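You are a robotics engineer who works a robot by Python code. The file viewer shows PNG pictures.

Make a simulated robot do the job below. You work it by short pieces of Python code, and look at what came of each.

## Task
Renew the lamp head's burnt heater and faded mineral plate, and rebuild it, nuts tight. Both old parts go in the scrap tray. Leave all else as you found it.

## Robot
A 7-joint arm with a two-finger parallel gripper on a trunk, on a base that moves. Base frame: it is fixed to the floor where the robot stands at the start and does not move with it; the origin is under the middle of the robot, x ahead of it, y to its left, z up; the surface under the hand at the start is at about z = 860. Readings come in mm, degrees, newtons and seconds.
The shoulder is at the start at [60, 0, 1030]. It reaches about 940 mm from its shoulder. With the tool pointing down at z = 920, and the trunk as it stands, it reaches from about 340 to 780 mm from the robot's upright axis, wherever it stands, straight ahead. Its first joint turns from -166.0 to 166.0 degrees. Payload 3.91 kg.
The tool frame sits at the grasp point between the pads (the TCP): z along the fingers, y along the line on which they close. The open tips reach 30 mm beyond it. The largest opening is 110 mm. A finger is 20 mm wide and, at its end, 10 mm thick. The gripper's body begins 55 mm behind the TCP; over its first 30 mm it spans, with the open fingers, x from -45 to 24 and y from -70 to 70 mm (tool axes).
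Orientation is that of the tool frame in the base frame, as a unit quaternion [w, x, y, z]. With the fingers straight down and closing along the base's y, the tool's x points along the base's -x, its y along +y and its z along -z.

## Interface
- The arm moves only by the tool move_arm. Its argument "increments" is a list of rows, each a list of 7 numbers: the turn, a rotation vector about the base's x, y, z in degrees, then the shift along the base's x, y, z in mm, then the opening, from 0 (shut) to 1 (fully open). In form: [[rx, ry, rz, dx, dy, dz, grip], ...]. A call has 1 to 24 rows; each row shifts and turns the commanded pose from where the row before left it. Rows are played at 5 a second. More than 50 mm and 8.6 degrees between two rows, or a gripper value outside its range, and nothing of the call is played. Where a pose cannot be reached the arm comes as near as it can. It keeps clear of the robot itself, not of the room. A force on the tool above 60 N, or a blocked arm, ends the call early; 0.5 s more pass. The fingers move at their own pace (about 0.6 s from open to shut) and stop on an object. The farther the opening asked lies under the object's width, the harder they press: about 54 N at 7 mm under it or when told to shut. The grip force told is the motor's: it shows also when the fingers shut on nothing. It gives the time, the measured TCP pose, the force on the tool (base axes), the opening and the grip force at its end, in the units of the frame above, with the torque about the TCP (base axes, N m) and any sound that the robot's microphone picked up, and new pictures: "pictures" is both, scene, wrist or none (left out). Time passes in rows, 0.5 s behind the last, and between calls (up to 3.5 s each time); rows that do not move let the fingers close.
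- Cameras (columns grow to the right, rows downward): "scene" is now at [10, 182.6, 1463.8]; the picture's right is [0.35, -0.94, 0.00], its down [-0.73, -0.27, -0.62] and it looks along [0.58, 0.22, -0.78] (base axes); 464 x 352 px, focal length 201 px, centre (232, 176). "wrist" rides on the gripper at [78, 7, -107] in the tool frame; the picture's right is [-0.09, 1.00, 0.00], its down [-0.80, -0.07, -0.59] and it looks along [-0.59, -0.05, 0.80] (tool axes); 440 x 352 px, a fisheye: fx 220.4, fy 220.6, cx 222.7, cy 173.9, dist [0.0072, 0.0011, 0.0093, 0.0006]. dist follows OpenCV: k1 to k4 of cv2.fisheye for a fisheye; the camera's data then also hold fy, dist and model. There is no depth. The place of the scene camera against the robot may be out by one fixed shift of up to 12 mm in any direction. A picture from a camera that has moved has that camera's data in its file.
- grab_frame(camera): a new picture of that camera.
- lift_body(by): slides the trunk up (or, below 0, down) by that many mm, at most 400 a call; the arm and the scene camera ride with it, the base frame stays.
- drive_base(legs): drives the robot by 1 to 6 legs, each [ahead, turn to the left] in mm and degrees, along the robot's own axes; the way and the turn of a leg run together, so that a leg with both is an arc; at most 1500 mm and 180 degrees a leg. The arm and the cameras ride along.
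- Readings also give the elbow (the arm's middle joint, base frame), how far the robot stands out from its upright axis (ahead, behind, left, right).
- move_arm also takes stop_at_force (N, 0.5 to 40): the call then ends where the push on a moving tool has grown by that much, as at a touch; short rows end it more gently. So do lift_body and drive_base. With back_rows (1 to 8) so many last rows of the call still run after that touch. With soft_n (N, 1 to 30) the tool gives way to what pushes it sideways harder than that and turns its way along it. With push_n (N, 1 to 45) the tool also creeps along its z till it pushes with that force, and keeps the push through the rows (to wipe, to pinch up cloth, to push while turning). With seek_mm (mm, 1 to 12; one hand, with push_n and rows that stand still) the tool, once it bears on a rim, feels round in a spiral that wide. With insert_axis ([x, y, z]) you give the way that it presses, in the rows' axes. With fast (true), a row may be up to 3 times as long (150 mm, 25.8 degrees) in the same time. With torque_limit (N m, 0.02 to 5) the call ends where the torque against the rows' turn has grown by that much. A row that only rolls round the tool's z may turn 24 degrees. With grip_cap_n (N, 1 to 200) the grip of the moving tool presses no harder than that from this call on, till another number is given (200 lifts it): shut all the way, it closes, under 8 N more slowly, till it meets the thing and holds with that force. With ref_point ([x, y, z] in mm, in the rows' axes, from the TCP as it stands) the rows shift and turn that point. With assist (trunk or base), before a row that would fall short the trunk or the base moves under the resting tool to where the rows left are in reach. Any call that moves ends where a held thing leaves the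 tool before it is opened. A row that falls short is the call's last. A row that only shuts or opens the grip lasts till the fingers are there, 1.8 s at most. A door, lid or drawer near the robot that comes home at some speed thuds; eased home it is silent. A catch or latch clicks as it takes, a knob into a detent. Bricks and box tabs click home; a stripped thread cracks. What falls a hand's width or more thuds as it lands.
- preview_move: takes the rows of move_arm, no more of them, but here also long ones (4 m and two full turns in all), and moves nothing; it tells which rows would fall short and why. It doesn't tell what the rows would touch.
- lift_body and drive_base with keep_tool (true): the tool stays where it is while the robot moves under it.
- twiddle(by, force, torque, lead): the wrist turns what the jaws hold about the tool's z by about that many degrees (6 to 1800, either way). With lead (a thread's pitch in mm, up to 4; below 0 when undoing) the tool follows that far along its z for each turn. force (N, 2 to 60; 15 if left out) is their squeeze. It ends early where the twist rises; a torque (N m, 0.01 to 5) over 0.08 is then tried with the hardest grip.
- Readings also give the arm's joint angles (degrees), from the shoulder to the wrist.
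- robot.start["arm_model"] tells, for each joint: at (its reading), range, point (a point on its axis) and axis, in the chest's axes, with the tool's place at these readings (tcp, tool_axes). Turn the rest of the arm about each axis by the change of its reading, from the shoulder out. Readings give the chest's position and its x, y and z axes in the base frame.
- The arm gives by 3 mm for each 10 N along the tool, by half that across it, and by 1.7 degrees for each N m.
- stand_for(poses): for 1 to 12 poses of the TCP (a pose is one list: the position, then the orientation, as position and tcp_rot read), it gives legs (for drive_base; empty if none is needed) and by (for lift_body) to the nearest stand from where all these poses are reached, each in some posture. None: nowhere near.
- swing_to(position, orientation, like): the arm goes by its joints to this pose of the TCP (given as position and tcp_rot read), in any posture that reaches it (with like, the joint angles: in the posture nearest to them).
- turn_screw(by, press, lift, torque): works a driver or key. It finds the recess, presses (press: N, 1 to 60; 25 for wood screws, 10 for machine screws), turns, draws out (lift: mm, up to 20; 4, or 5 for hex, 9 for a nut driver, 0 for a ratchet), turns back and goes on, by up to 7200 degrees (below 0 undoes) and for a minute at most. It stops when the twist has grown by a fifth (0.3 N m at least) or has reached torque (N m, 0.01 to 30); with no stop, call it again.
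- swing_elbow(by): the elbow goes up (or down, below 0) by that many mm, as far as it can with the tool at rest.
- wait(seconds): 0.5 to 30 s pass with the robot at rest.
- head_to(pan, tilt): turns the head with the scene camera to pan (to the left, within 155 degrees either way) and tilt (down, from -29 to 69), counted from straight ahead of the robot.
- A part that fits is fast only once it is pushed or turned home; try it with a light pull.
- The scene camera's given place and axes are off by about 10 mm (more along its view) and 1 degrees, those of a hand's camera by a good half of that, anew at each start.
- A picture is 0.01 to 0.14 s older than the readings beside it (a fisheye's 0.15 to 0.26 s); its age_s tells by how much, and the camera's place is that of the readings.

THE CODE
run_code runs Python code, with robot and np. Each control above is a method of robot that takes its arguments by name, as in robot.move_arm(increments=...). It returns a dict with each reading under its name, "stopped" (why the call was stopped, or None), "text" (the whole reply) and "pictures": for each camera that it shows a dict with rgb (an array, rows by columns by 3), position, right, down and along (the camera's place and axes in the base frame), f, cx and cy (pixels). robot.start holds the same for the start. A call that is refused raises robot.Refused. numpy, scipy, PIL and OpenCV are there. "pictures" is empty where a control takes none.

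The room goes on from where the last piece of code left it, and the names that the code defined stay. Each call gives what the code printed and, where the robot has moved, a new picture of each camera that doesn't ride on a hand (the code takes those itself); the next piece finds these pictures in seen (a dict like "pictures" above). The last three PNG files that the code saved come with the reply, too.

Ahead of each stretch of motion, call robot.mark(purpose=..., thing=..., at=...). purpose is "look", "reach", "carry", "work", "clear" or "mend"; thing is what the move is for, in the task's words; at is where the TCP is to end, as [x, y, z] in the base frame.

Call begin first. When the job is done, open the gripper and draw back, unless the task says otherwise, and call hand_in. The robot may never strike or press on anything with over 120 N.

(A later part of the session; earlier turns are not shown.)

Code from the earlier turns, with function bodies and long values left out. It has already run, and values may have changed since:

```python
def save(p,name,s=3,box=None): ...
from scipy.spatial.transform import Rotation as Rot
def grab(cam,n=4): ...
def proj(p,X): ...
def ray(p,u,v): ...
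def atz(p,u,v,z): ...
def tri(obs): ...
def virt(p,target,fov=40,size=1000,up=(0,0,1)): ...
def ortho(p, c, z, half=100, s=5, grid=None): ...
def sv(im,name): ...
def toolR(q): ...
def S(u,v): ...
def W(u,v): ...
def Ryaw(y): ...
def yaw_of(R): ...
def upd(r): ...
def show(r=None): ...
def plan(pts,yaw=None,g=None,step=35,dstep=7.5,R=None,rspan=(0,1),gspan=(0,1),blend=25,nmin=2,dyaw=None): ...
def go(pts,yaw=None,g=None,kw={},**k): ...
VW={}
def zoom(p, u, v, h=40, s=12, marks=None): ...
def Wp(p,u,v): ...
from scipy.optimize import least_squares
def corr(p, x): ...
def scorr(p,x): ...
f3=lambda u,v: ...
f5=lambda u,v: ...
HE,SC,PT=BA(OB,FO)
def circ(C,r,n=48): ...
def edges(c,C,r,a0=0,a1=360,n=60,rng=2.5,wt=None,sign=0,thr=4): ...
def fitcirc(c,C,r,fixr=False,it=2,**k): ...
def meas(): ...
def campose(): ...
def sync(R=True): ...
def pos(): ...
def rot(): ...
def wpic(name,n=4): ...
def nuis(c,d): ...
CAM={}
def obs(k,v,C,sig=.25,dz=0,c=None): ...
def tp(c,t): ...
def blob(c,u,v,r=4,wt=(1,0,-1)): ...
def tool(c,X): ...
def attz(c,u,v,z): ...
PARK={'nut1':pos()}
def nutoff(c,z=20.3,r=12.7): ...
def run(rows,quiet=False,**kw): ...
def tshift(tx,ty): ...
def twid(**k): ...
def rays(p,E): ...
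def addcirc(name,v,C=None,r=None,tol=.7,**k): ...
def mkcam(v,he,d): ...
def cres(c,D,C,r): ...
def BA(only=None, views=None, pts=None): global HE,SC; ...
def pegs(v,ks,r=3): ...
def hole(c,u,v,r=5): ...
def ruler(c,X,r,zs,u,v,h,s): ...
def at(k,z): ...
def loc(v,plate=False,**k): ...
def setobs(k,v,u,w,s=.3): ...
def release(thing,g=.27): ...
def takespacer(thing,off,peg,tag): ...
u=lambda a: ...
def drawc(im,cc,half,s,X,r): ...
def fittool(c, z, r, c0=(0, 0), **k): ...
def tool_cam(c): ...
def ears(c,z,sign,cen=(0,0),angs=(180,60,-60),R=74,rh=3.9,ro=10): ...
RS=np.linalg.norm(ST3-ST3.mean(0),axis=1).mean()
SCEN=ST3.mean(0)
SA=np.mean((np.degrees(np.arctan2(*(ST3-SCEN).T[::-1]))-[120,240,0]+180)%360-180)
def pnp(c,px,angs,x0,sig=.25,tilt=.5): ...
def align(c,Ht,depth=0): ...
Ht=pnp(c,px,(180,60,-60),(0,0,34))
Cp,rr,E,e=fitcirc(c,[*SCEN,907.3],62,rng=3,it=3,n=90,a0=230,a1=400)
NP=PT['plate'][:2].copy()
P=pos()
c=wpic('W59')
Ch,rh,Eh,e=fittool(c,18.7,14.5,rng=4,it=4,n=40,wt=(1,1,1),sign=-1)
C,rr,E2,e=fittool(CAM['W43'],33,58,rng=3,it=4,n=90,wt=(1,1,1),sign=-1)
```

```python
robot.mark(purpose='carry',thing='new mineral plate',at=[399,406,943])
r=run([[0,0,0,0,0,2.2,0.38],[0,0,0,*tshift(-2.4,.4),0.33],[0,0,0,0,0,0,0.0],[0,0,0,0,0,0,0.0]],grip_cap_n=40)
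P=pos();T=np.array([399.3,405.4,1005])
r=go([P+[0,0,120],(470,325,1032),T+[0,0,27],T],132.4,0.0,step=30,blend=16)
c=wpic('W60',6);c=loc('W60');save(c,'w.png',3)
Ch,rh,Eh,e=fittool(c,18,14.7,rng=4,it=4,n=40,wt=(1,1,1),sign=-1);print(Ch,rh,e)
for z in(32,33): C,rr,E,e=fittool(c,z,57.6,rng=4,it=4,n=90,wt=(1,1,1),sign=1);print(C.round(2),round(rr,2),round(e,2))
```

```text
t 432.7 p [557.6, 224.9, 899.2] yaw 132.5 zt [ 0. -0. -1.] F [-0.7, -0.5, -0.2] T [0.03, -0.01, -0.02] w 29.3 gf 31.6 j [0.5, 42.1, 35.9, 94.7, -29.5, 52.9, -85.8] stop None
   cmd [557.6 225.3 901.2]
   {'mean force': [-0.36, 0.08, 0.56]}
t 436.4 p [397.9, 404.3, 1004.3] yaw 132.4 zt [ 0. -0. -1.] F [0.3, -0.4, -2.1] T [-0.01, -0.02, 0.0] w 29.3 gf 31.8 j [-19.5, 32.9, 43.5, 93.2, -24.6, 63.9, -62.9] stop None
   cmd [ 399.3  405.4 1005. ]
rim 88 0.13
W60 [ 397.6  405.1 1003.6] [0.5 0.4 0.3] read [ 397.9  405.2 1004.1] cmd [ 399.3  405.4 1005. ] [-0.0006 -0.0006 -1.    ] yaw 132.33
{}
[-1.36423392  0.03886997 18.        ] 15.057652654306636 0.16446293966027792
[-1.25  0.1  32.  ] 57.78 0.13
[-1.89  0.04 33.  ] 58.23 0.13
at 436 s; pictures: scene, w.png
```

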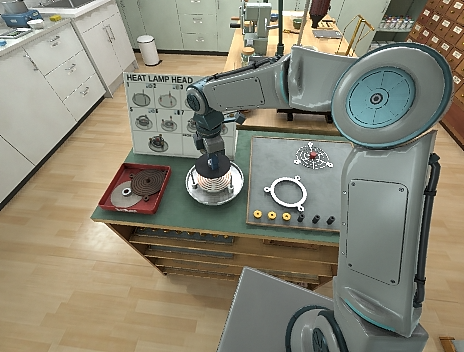

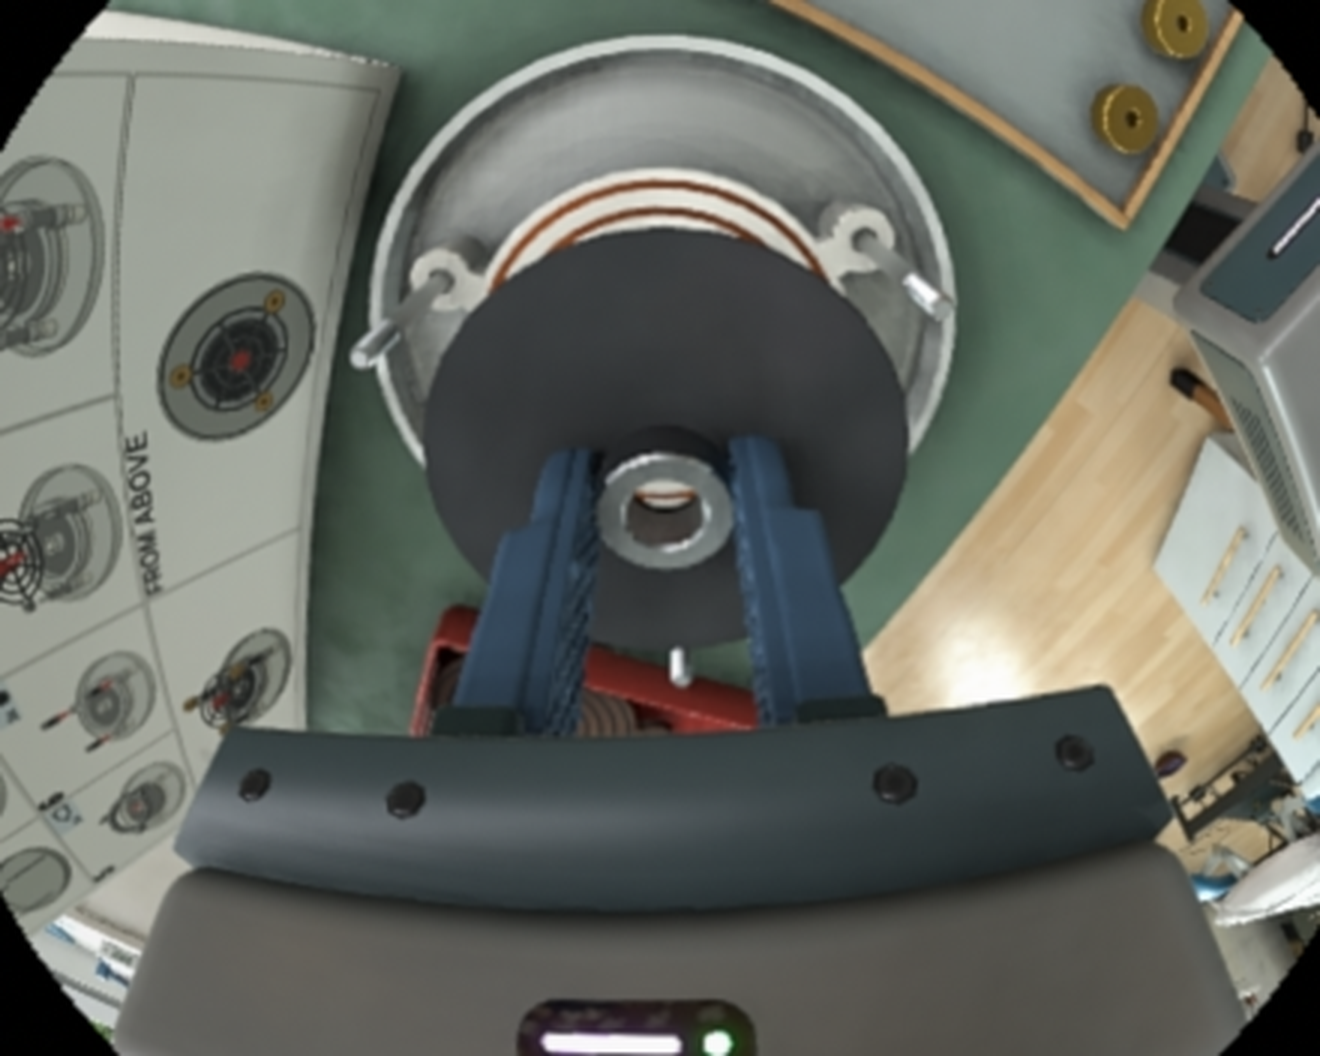

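```python
C2,rr,E,e=fitcirc(c,[399,405.7,907.3],61.6,fixr=True,rng=3,it=3,n=40,a0=270,a1=355,wt=(1,1,1),sign=-1);print(C2,e)
HC=np.array([399.0,405.75]);PLT=np.array([-1.15,.08,34.5])
d=HC-tp(c,PLT)[:2];print(d)
P=pos()+[*d,0]
r=go([P+[0,0,-12],P+[0,0,-39]],step=8,blend=6)
c=wpic('W61',6);c=loc('W61');d=HC-tp(c,PLT)[:2];print(d,tp(c,PLT))
sv(zoom(c,220,150,45,10),'a.png')
```

```text
[398.99169934 405.67299684 907.3       ] 0.09123497670919534
[ 2.23019823 -0.11935585]
t 438.1 p [401.2, 404.7, 964.2] yaw 132.5 zt [ 0.001  0.002 -1.   ] F [0.2, -0.2, -1.7] T [-0.01, 0.0, -0.01] w 29.3 gf 32.3 j [-20.6, 35.8, 41.7, 95.4, -26.9, 59.2, -61.4] stop None
   cmd [401.5 405.3 966. ]
rim 116 0.13
W61 [400.6 405.4 964. ] [0.4 0.3 0.2] read [401.1 405.9 964.6] cmd [401.5 405.3 966. ] [-0.0003  0.0002 -1.    ] yaw 132.27
{}
[-0.78913289 -0.44620951] [399.78913289 406.19620951 929.506835  ]
at 438 s; pictures: scene, a.png
```

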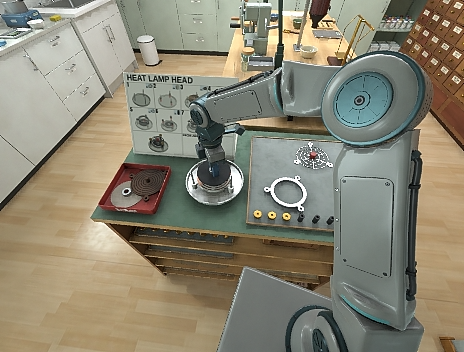

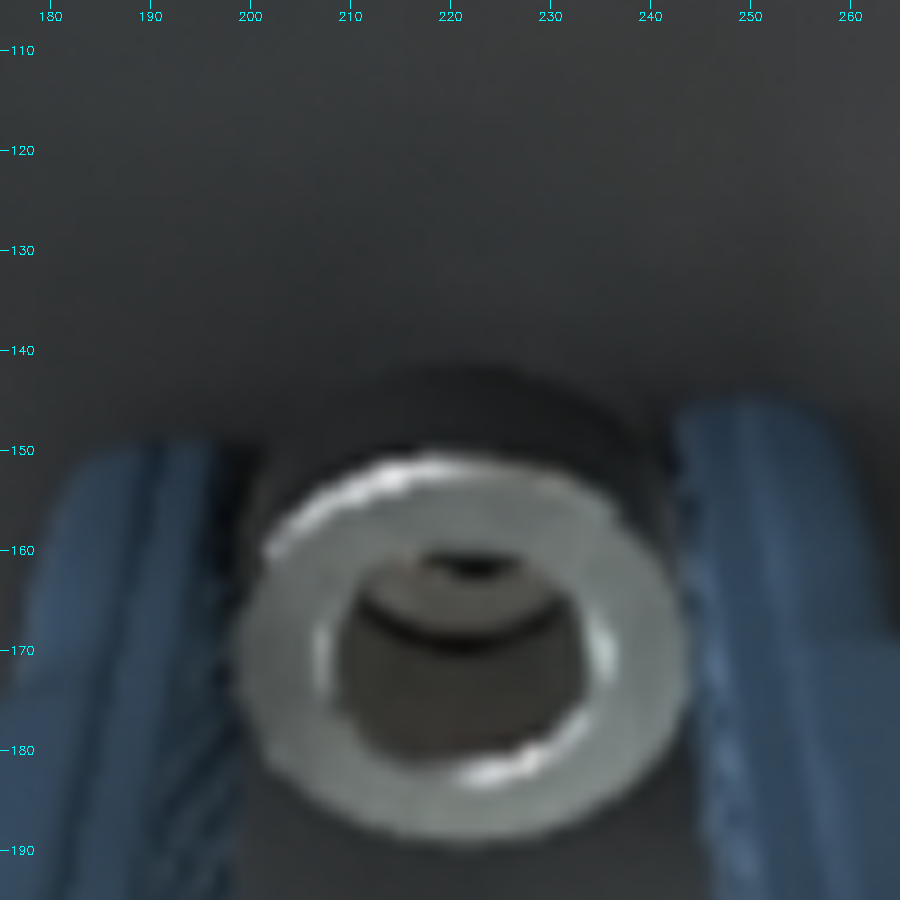

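```python
r=run([[0,0,0,-.75,-.4,-1,0]]+[[0,0,0,0,0,-3,0]]*9,stop_at_force=6)
c=wpic('W62',6);c=loc('W62');print(HC-tp(c,PLT)[:2],tp(c,PLT));save(c,'w.png',3)
```

```text
t 440.7 p [400.6, 404.8, 941.1] yaw 132.4 zt [ 0. -0. -1.] F [-0.6, 0.0, -1.1] T [0.04, -0.05, -0.02] w 29.3 gf 31.6 j [-21.3, 37.3, 40.5, 96.9, -28.2, 56.4, -60.3] stop stopped in row 10: the force on the tool changed by as much as was asked; the commanded pose now lies on the row's line, as far along as the tool got
   cmd [400.8 404.9 942. ]
rim 119 0.13
W62 [400.3 404.6 941.6] [0.3 0.3 0.2] read [401.  405.5 941.2] cmd [400.8 404.9 942. ] [-0.0016  0.0004 -1.    ] yaw 132.36
{}
[-0.42107385  0.33579955] [399.42107385 405.41420045 907.13205957]
at 441 s; pictures: scene, w.png
```

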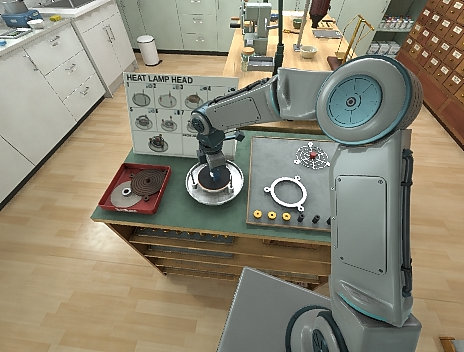

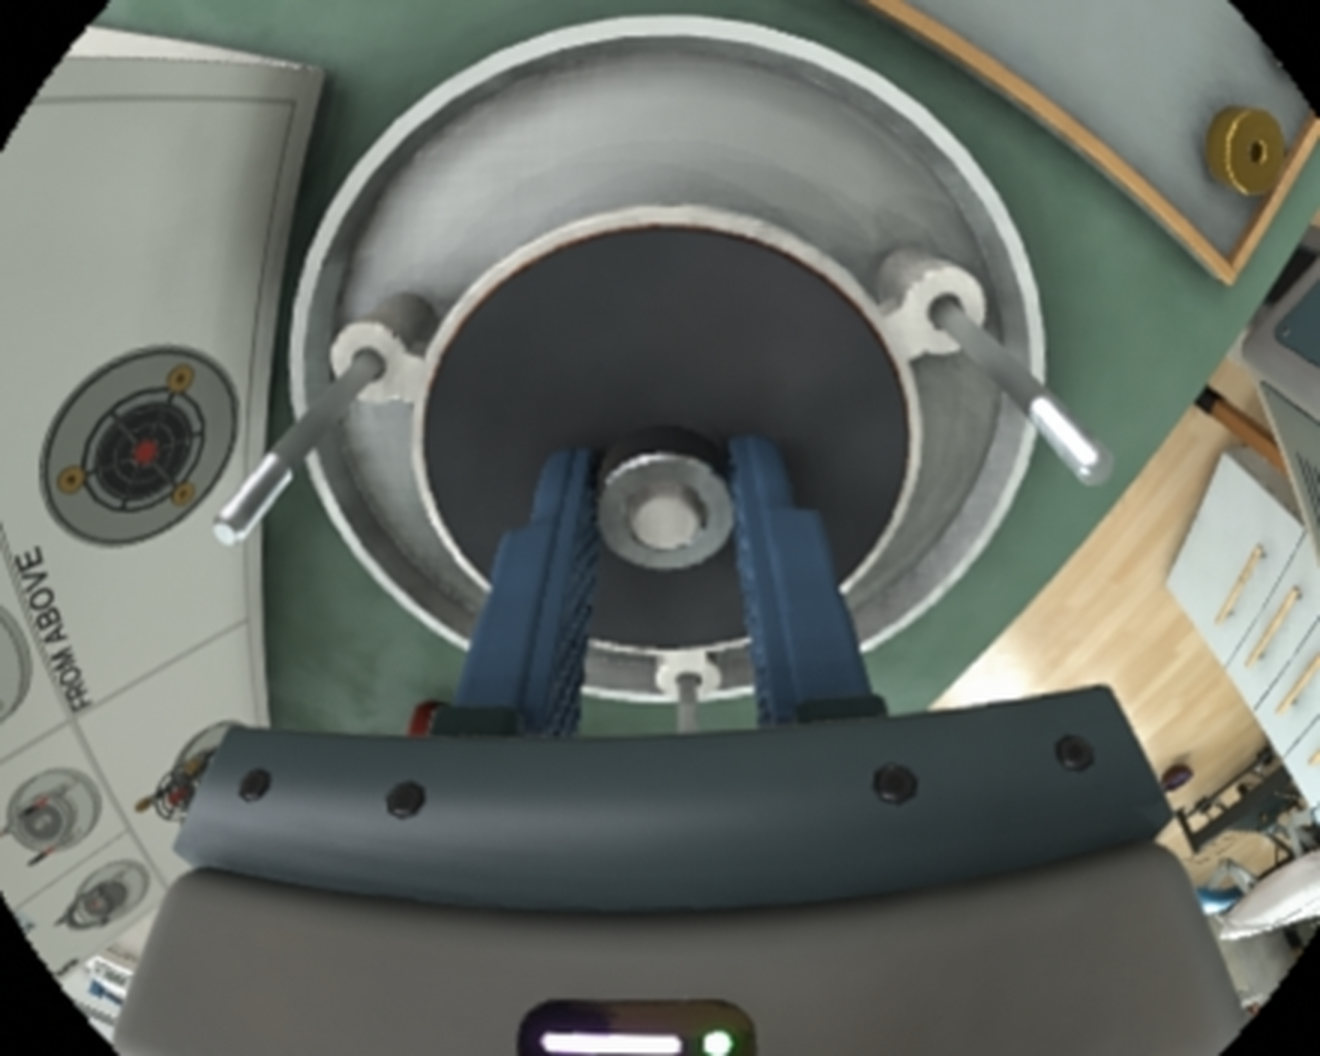

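```python
release('new mineral plate',.38)
robot.mark(purpose='reach',thing='ring',at=PARK['ring'].round().tolist())
P=pos();T=PARK['ring']+[0,0,.3]
r=go([P+[0,0,85],(396,260,1015),T+[0,0,65],T+[0,0,14]],72.4,0.25,step=32,gspan=(.2,.7),rspan=(.2,.8),blend=18)
r=go([T],step=4,kw=dict(stop_at_force=3))
c=wpic('W63',6);save(c,'w.png',3)
def ringfit(c,z=20.8):
    out=[]
    Ci,ri,Ei,e=fittool(c,z,50,(0,-55.5),rng=4,it=4,n=70);print('in',Ci.round(2),round(ri,2),round(e,2))
    C,rr,E,e=fittool(c,z,3.9,(64,-18.5),rng=3.5,it=4,n=24);print('ear',C.round(2),round(rr,2),round(e,2))
    C2,rr,E2,e=fittool(c,z,3.9,(0,-129.5),rng=3,it=4,n=24);print('ear',C2.round(2),round(rr,2),round(e,2))
    return np.vstack([Ei,E,E2])
E=ringfit(c);E0=ringfit(corr(VW['W40'],HE));sv(zoom(c,145,140,100,6,E),'a.png')
```

```text
t 445.4 p [392.7, 165.2, 910.8] yaw 72.4 zt [ 0.002  0.004 -1.   ] F [0.8, -0.2, 1.1] T [0.03, -0.02, 0.0] w 27.4 gf 0.0 j [-1.9, 17.9, 27.6, 129.3, -14.0, 35.4, -32.6] stop None
   cmd [394.1 166.8 911. ]
t 446.7 p [394.5, 167.0, 898.0] yaw 72.4 zt [ 0.     0.003 -1.   ] F [-0.2, 0.5, 0.3] T [0.0, 0.02, -0.02] w 27.4 gf 0.1 j [-3.1, 19.8, 26.5, 129.7, -15.7, 33.3, -30.9] stop None
   cmd [394.1 166.8 897. ]
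in [ -0.66 -56.73  20.8 ] 50.15 0.12
ear [ 63.9  -20.76  20.8 ] 3.94 0.1
ear [  -2.16 -131.18   20.8 ] 3.78 0.09
in [ -0.05 -55.38  20.8 ] 50.04 0.12
ear [ 64.38 -19.31  20.8 ] 4.17 0.06
ear [  -1.02 -129.42   20.8 ] 3.78 0.02
at 447 s; pictures: scene, w.png, a.png
```

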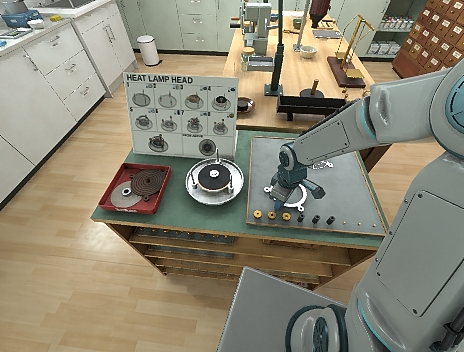

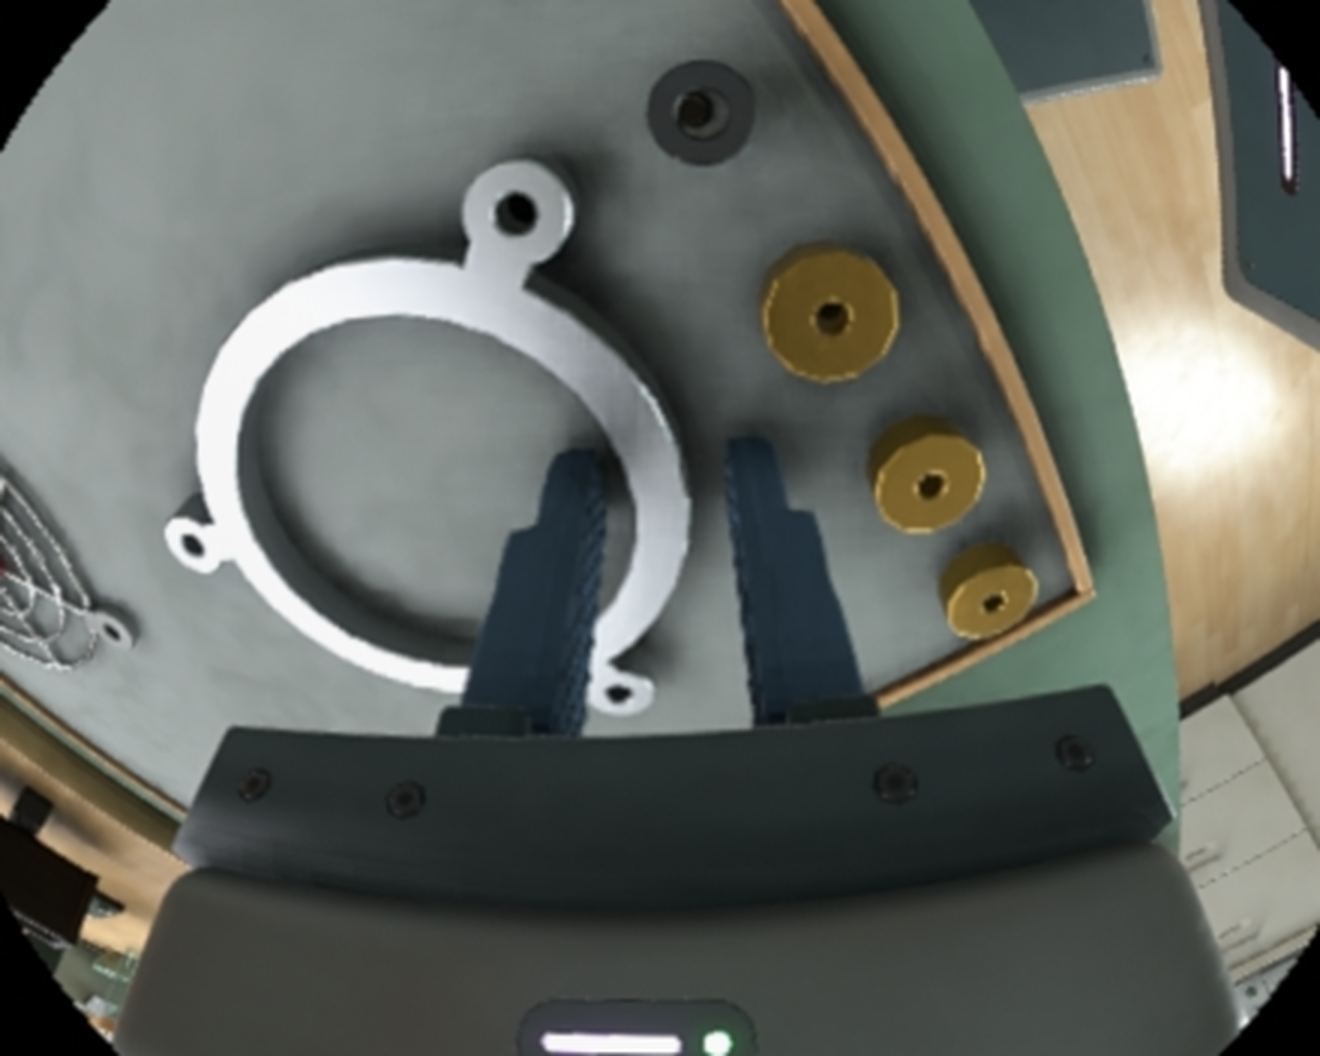

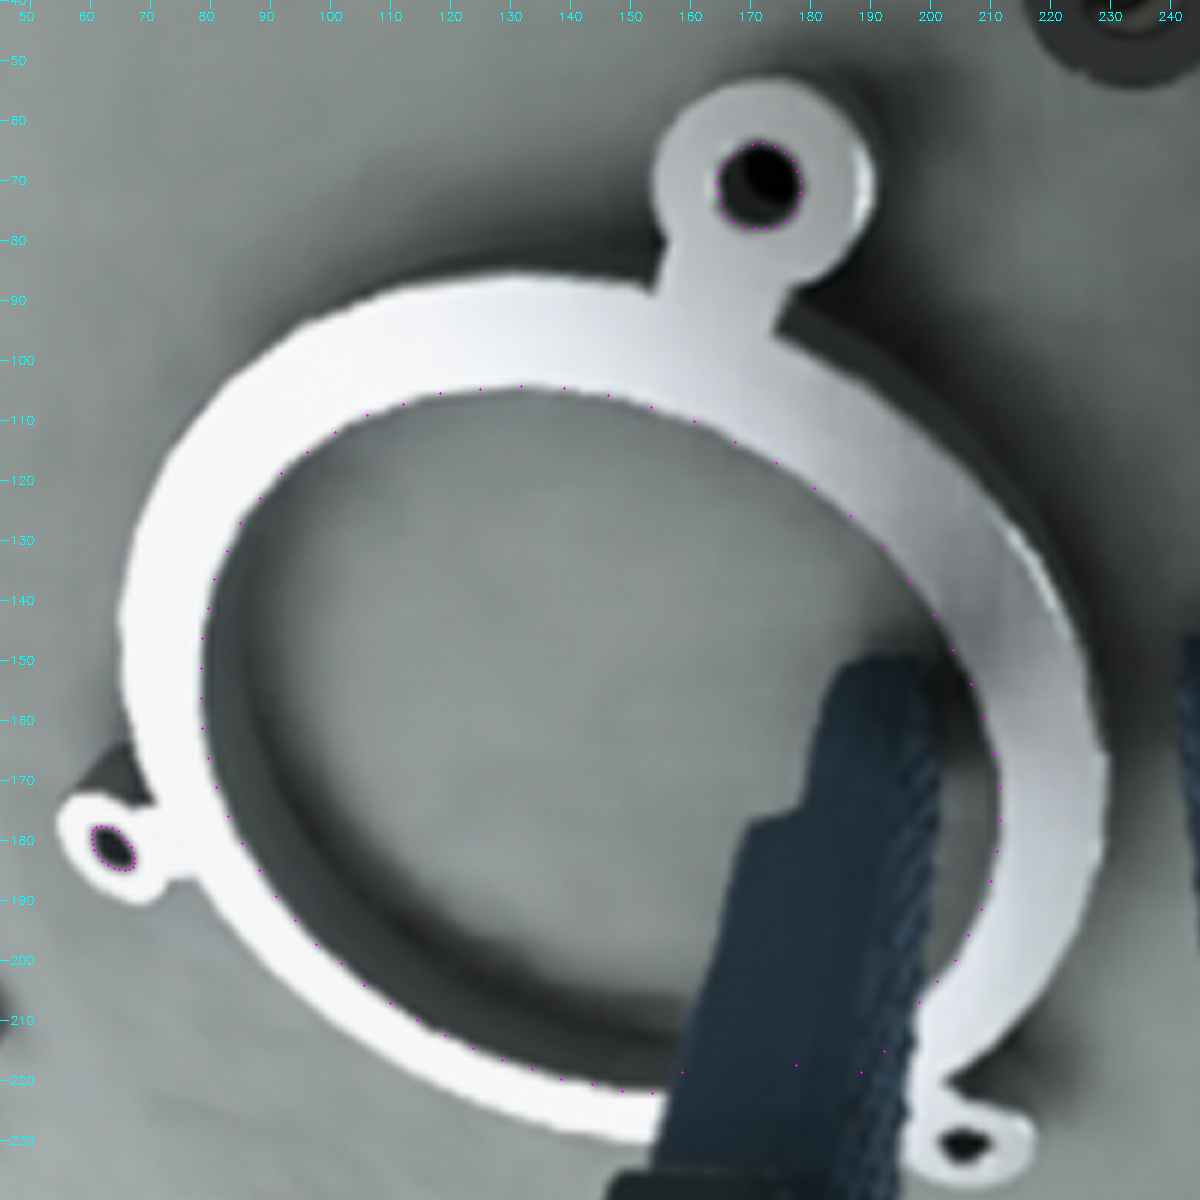

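```python
robot.mark(purpose='carry',thing='ring',at=[344,395,943])
r=run([[0,0,0,*tshift(-.4,-1.2),0.2],[0,0,0,0,0,0,0.0],[0,0,0,0,0,0,0.0]],grip_cap_n=200)
P=pos();T=np.array([344.4,394.6,1015])
r=go([P+[0,0,75],(372,240,1030),T+[0,0,16],T],102.4,0.0,step=25,rspan=(.25,.8),blend=20)
c=wpic('W64',6);c=loc('W64');save(c,'w.png',3)
def ringpose(c,z=20.8):
    # rigid fit of the ring's top face: inner edge and two ear holes
    Ci,ri,Ei,e=fittool(c,z,50,(0,-55.5),rng=4,it=4,n=70)
    X=np.array([attz(c,a,b,z) for a,b in Ei]);Ei=Ei[np.abs(np.linalg.norm(X[:,:2]-Ci[:2],axis=1)-ri)<.5]
    Co,ro,Eo,e=fittool(c,z,62,(0,-55.5),rng=3,it=4,n=70)
    X=np.array([attz(c,a,b,z) for a,b in Eo]);Eo=Eo[np.abs(np.linalg.norm(X[:,:2]-Co[:2],axis=1)-ro)<.5]
    Ca,_,Ea,e=fittool(c,z,10,(64,-18.5),rng=2.5,it=4,n=40);Ca2,_,Ea2,e=fittool(c,z,3.9,(64,-18.5),rng=3,it=4,n=24)
    Cb,_,Eb,e=fittool(c,z,3.9,(0,-129.5),rng=3,it=4,n=24)
    print(Ci.round(2),round(ri,2),Co.round(2),round(ro,2),Ca.round(2),Ca2.round(2),Cb.round(2))
    px=np.array([proj(c,tp(c,Ca2)),proj(c,tp(c,Cb))]);o=tool(c,c['position'])
    Di=rays(c,Ei)@np.array([c['right'],c['down'],c['along']])@c['Rt'];Do=rays(c,Eo)@np.array([c['right'],c['down'],c['along']])@c['Rt']
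    L=np.array([[*(RS*u(a)),0] for a in(30,-90,150)])
    def res(x):
        Rm=Rot.from_rotvec(x[3:6],degrees=True).as_matrix();r=[((proj(c,c['P']+(x[:3]+L[:2]@Rm.T)@c['Rt'].T)-px)/.25).ravel()]
        oo=(o-x[:3])@Rm
        for Dd,rad in((Di,x[6]),(Do,x[7])):
            dd=Dd@Rm;Y=oo[:2]+dd[:,:2]*(-oo[2]/dd[:,2])[:,None];r.append((np.linalg.norm(Y,axis=1)-rad)/.4)
        return np.concatenate(r+[x[3:5]/1.,[(x[6]-50)/.2,(x[7]-62)/.2]])
    s=least_squares(res,[0,-55.5,z,0,0,0,50,62],loss='soft_l1');print('ring in tool',s.x.round(2),round(s.cost,1))
    return s.x[:3]+L@Rot.from_rotvec(s.x[3:6],degrees=True).as_matrix().T,np.vstack([Ei,Eo,Ea2,Eb])
Hr,E=ringpose(c);d,da=align(c,Hr,12);sv(zoom(c,145,140,100,6,E),'a.png')
c0=loc('W39');Hr0,E=ringpose(c0);align(c0,Hr0,12);align(CAM['W37'],Hr0,0)
```

```text
t 447.6 p [392.9, 165.6, 896.8] yaw 72.5 zt [ 0.002  0.004 -1.   ] F [0.4, 0.4, -0.6] T [0.01, -0.01, 0.04] w 12.0 gf 53.8 j [-3.0, 19.8, 26.5, 129.8, -15.8, 33.3, -31.1] stop None
   cmd [395.4 166.8 897. ]
   {'mean force': [0.4, 0.11, -0.06]}
t 451.5 p [341.8, 394.9, 1013.2] yaw 102.6 zt [ 0.001  0.002 -1.   ] F [-0.7, 0.4, -1.9] T [-0.02, 0.09, 0.0] w 12.0 gf 53.9 j [-23.6, 24.6, 39.6, 101.5, -18.0, 60.3, -32.9] stop None
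   cmd [ 344.4  394.6 1015. ]
rim 110 0.16
W64 [ 342.   394.7 1015.2] [0.5 0.5 0.4] read [ 342.4  394.4 1013.6] cmd [ 344.4  394.6 1015. ] [ 0.0015 -0.0008 -1.    ] yaw 102.57
{}
[ -1.17 -56.08  20.8 ] 50.42 [ -1.25 -55.93  20.8 ] 62.23 [ 63.91 -18.74  20.8 ] [ 63.37 -19.12  20.8 ] [  -1.46 -130.84   20.8 ]
ring in tool [ -0.63 -55.47  19.77   0.05   0.27  -0.22  50.08  61.78] 16.2
shift [ 2.31 -0.72] turn -0.36 hole z [983.8 983.6 983. ]
rim 110 0.12
W39 [ 343.4  394.6 1014.4] [0.6 0.5 0.4] read [ 344.5  394.3 1014.3] cmd [ 344.2  394.9 1015.2] [-0.0032  0.0034 -1.    ] yaw 102.73
{}
[ -0.09 -55.47  20.8 ] 50.05 [ -0.13 -55.31  20.8 ] 61.64 [ 65.04 -19.21  20.8 ] [ 64.14 -19.01  20.8 ] [  -0.75 -129.4    20.8 ]
ring in tool [ -0.2  -55.35  20.8    0.08   0.2   -0.48  50.11  61.69] 16.9
shift [ 1.12 -0.08] turn -0.78 hole z [981.5 981.4 981.6]
shift [0.72 0.28] turn -0.31 hole z [922.  921.5 921.8]
at 451 s; pictures: scene, w.png, a.png
```

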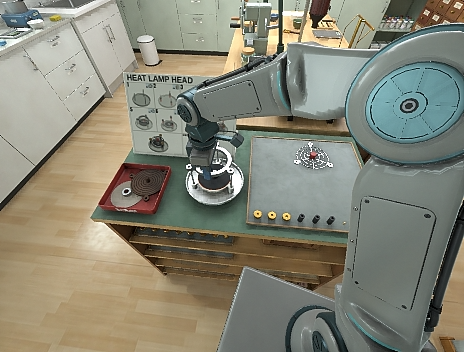

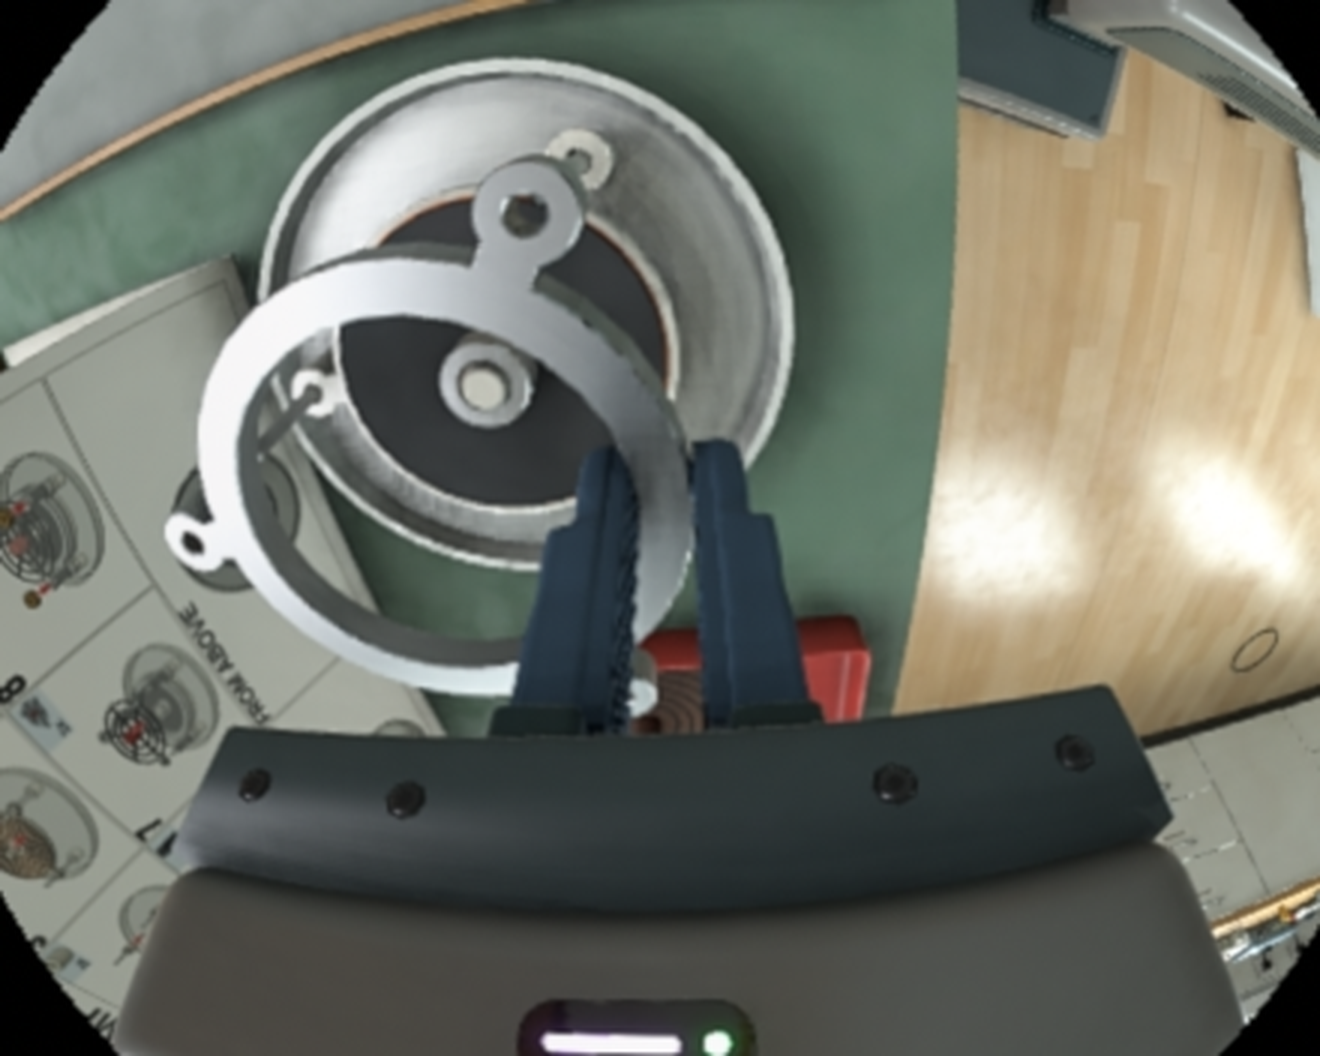

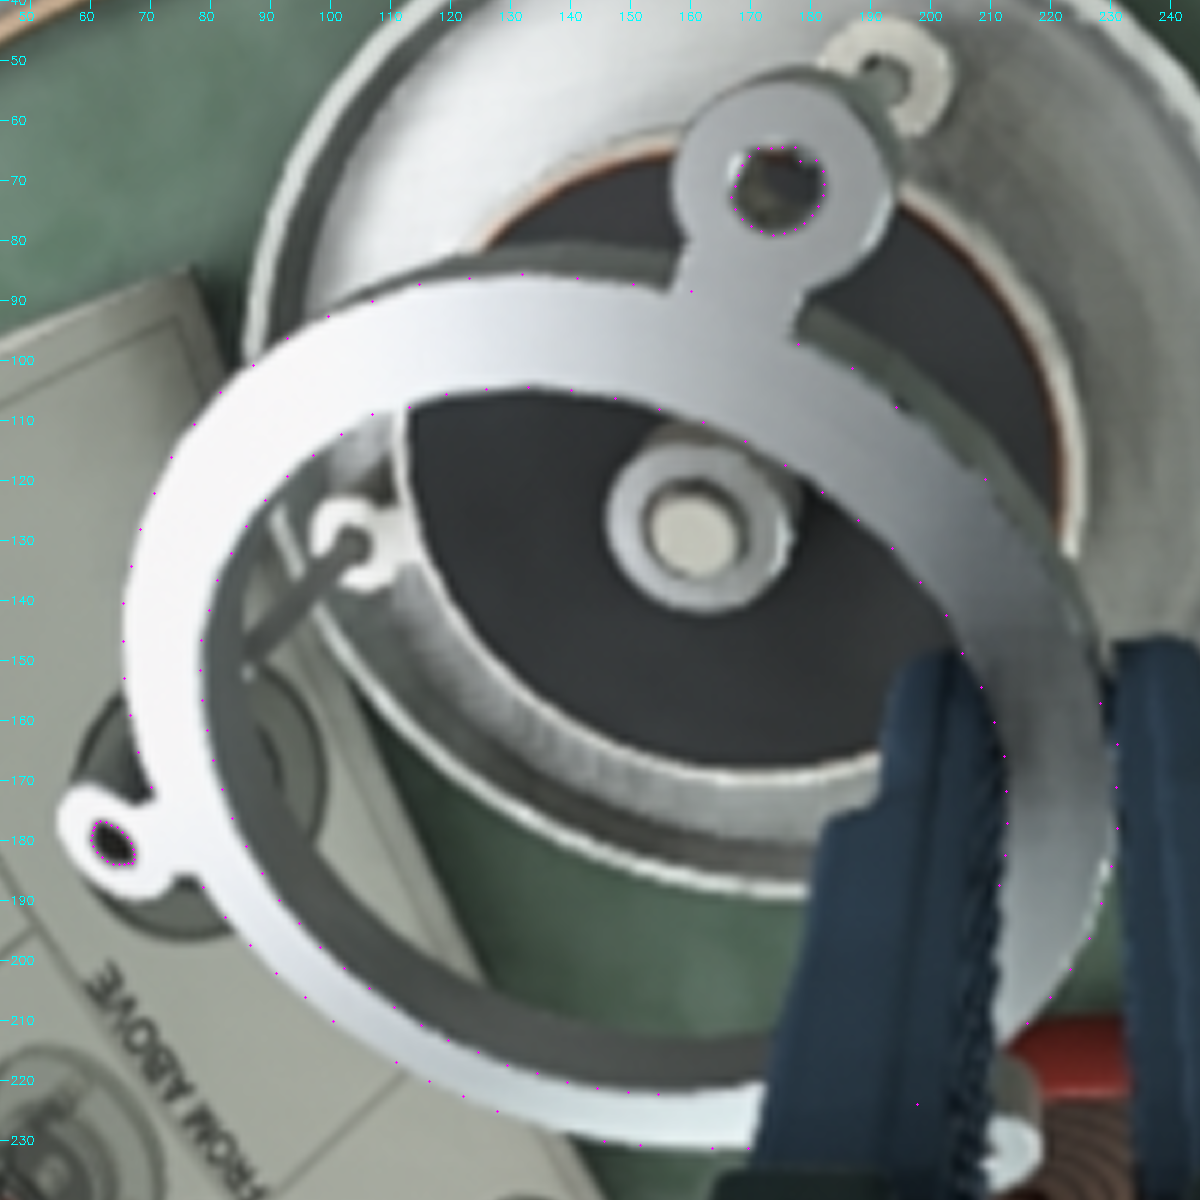

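```python
for cc in(CAM['W62'],CAM['W60'],c):
    for a in(SA,SA+240):
        X=np.r_[HC+RS*u(a),907.3];C,rr,E,e=fitcirc(cc,X,10,rng=2,it=3,n=24,a0=a-100,a1=a+100,wt=(1,1,1),sign=-1,fixr=True);print(round(a),(C-X)[:2].round(2),'tang %.2f'%((C-X)[:2]@u(a+90)),round(e,2),len(E))
r=go([pos()+[d[0]-.2,d[1],-7]],dyaw=-.3,step=4,kw=dict(stop_at_force=4))
c=wpic('W65',6);c=loc('W65');d,da=align(c,Hr,12)
for a in(SA,SA+240):
    X=np.r_[HC+RS*u(a),907.3];C,rr,E,e=fitcirc(c,X,10,rng=2,it=3,n=24,a0=a-100,a1=a+100,wt=(1,1,1),sign=-1,fixr=True);print(round(a),(C-X)[:2].round(2),'tang %.2f'%((C-X)[:2]@u(a+90)),round(e,2),len(E))
sv(np.hstack([zoom(c,178,68,24,12,proj(c,circ(at('n3',971),3,16))),zoom(c,80,160,36,8,proj(c,circ(at('n1',971),3,16)))]),'a.png')
```

```text
12 [-0.24  0.3 ] tang 0.34 0.11 23
252 [ 0.5  -0.05] tang 0.49 0.09 21
12 [-0.04  0.6 ] tang 0.60 0.11 20
252 [0.5  0.12] tang 0.44 0.16 22
12 [-0.7   0.19] tang 0.34 0.17 23
252 [-0.27 -0.01] tang -0.26 0.16 24
t 452.3 p [345.4, 393.5, 1007.6] yaw 102.2 zt [-0.001 -0.002 -1.   ] F [0.0, 0.6, -1.6] T [0.0, 0.07, 0.01] w 11.9 gf 54.4 j [-23.6, 25.2, 39.3, 101.7, -18.2, 59.6, -32.5] stop None
   cmd [ 346.5  393.9 1008. ]
rim 110 0.15
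W65 [ 344.3  393.6 1009.4] [0.6 0.6 0.5] read [ 346.4  392.9 1007. ] cmd [ 346.5  393.9 1008. ] [-0.001  -0.0005 -1.    ] yaw 101.98
{}
shift [0.14 0.38] turn 0.23 hole z [977.9 977.5 977.3]
12 [-0.6   0.19] tang 0.31 0.11 24
252 [-0.15  0.25] tang -0.22 0.17 22
at 452 s; pictures: scene, a.png
```

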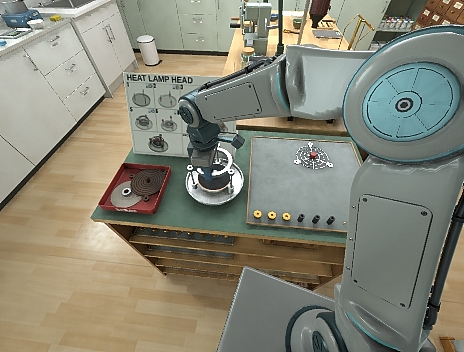

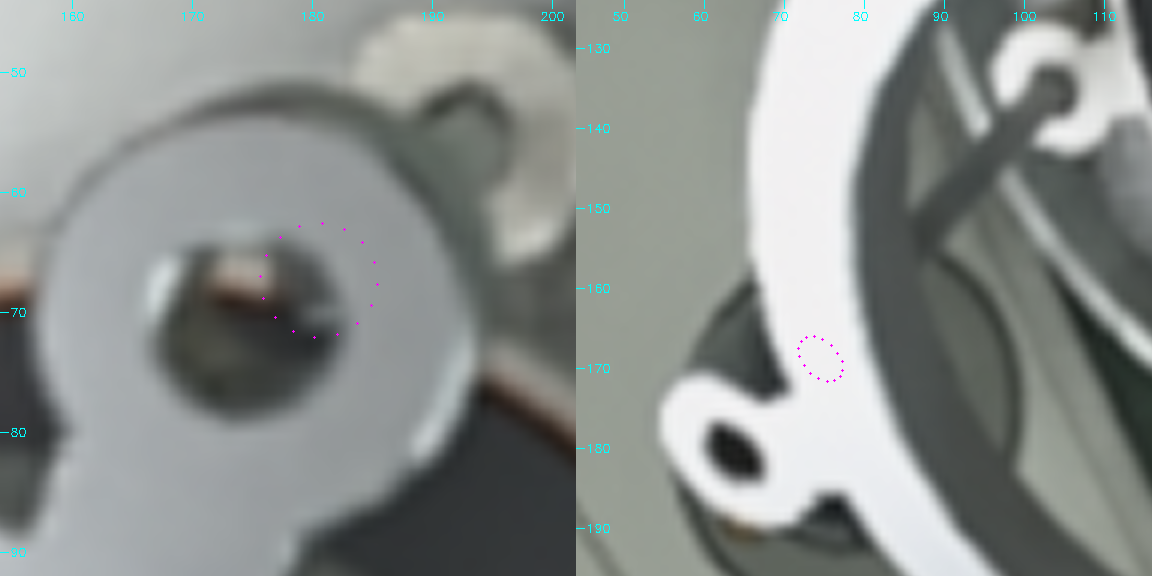

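```python
r=run([[0,0,.15,-.1,.35,-2,0]]+[[0,0,0,0,0,-3,0]]*4+[[0,0,0,0,0,-4.5,0]]*13,stop_at_force=6)
c=wpic('W66',6);c=loc('W66');save(c,'w.png',3);Hr2,E=ringpose(c);align(c,Hr2,0)
```

```text
t 454.6 p [346.2, 394.2, 984.3] yaw 102.2 zt [-0.003 -0.    -1.   ] F [-0.7, 0.4, -1.0] T [-0.05, 0.06, 0.03] w 11.9 gf 54.2 j [-23.1, 27.5, 40.2, 103.4, -20.8, 56.7, -30.4] stop stopped in row 9: the force on the tool changed by as much as was asked; the commanded pose now lies on the row's line, as far along as the tool got
   cmd [346.4 394.2 984.5]
rim 106 0.14
W66 [345.4 393.8 984.7] [0.5 0.4 0.4] read [346.4 394.5 985.2] cmd [346.4 394.2 984.5] [-0.0028 -0.0018 -1.    ] yaw 102.06
{}
[ -1.15 -56.12  20.8 ] 50.43 [ -1.32 -56.08  20.8 ] 62.32 [ 64.01 -18.6   20.8 ] [ 64.22 -19.34  20.8 ] [  -1.35 -130.98   20.8 ]
ring in tool [ -0.14 -55.24  19.23   0.11   0.05  -0.59  49.78  61.46] 18.6
shift [-0.89  1.1 ] turn -0.21 hole z [965.5 965.3 965.3]
at 455 s; pictures: scene, w.png
```

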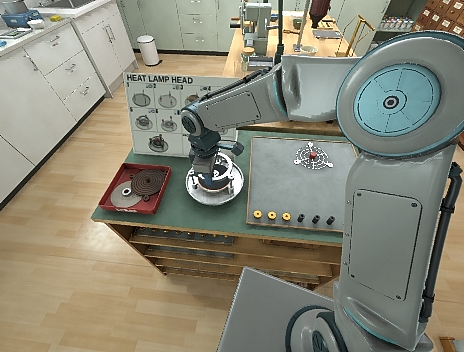

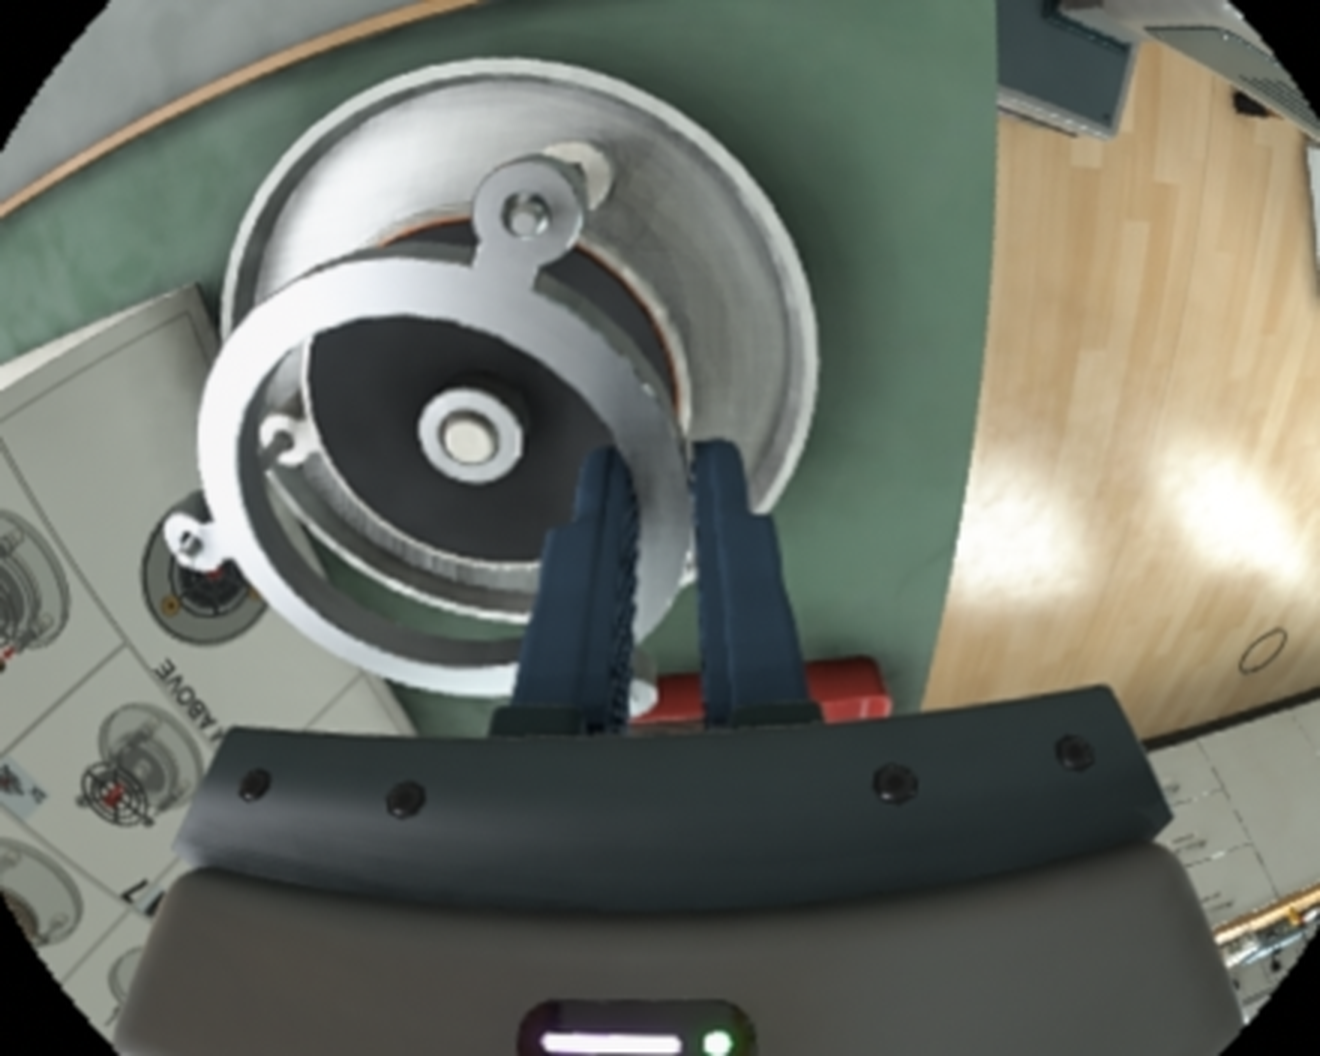

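```python
d,da=align(c,Hr,12)
r=run([[0,0,da*.7,d[0],d[1],0,0],[0,0,0,0,0,-2,0]]+[[0,0,0,0,0,-4,0]]*12,stop_at_force=8)
c=wpic('W67',6);c=loc('W67');save(c,'w.png',3);align(c,Hr,0)
```

```text
shift [-0.89  0.24] turn 0.16 hole z [953.3 952.6 952.5]
t 458.1 p [344.3, 394.3, 943.2] yaw 102.2 zt [-0.001 -0.002 -1.   ] F [0.1, 0.1, 1.6] T [-0.05, 0.05, 0.01] w 11.9 gf 54.1 j [-25.1, 30.9, 37.8, 106.0, -23.9, 51.3, -27.9] stop stopped in row 14: the force on the tool changed by as much as was asked; the commanded pose now lies on the row's line, as far along as the tool got
   cmd [345.5 394.5 943.3]
rim 109 0.14
W67 [344.9 394.  941.9] [0.3 0.3 0.3] read [345.  394.5 942.6] cmd [345.5 394.5 943.3] [-0.001  -0.0028 -1.    ] yaw 102.02
{}
shift [-0.44  0.07] turn 0.20 hole z [922.5 922.  921.6]
at 458 s; pictures: scene, w.png
```

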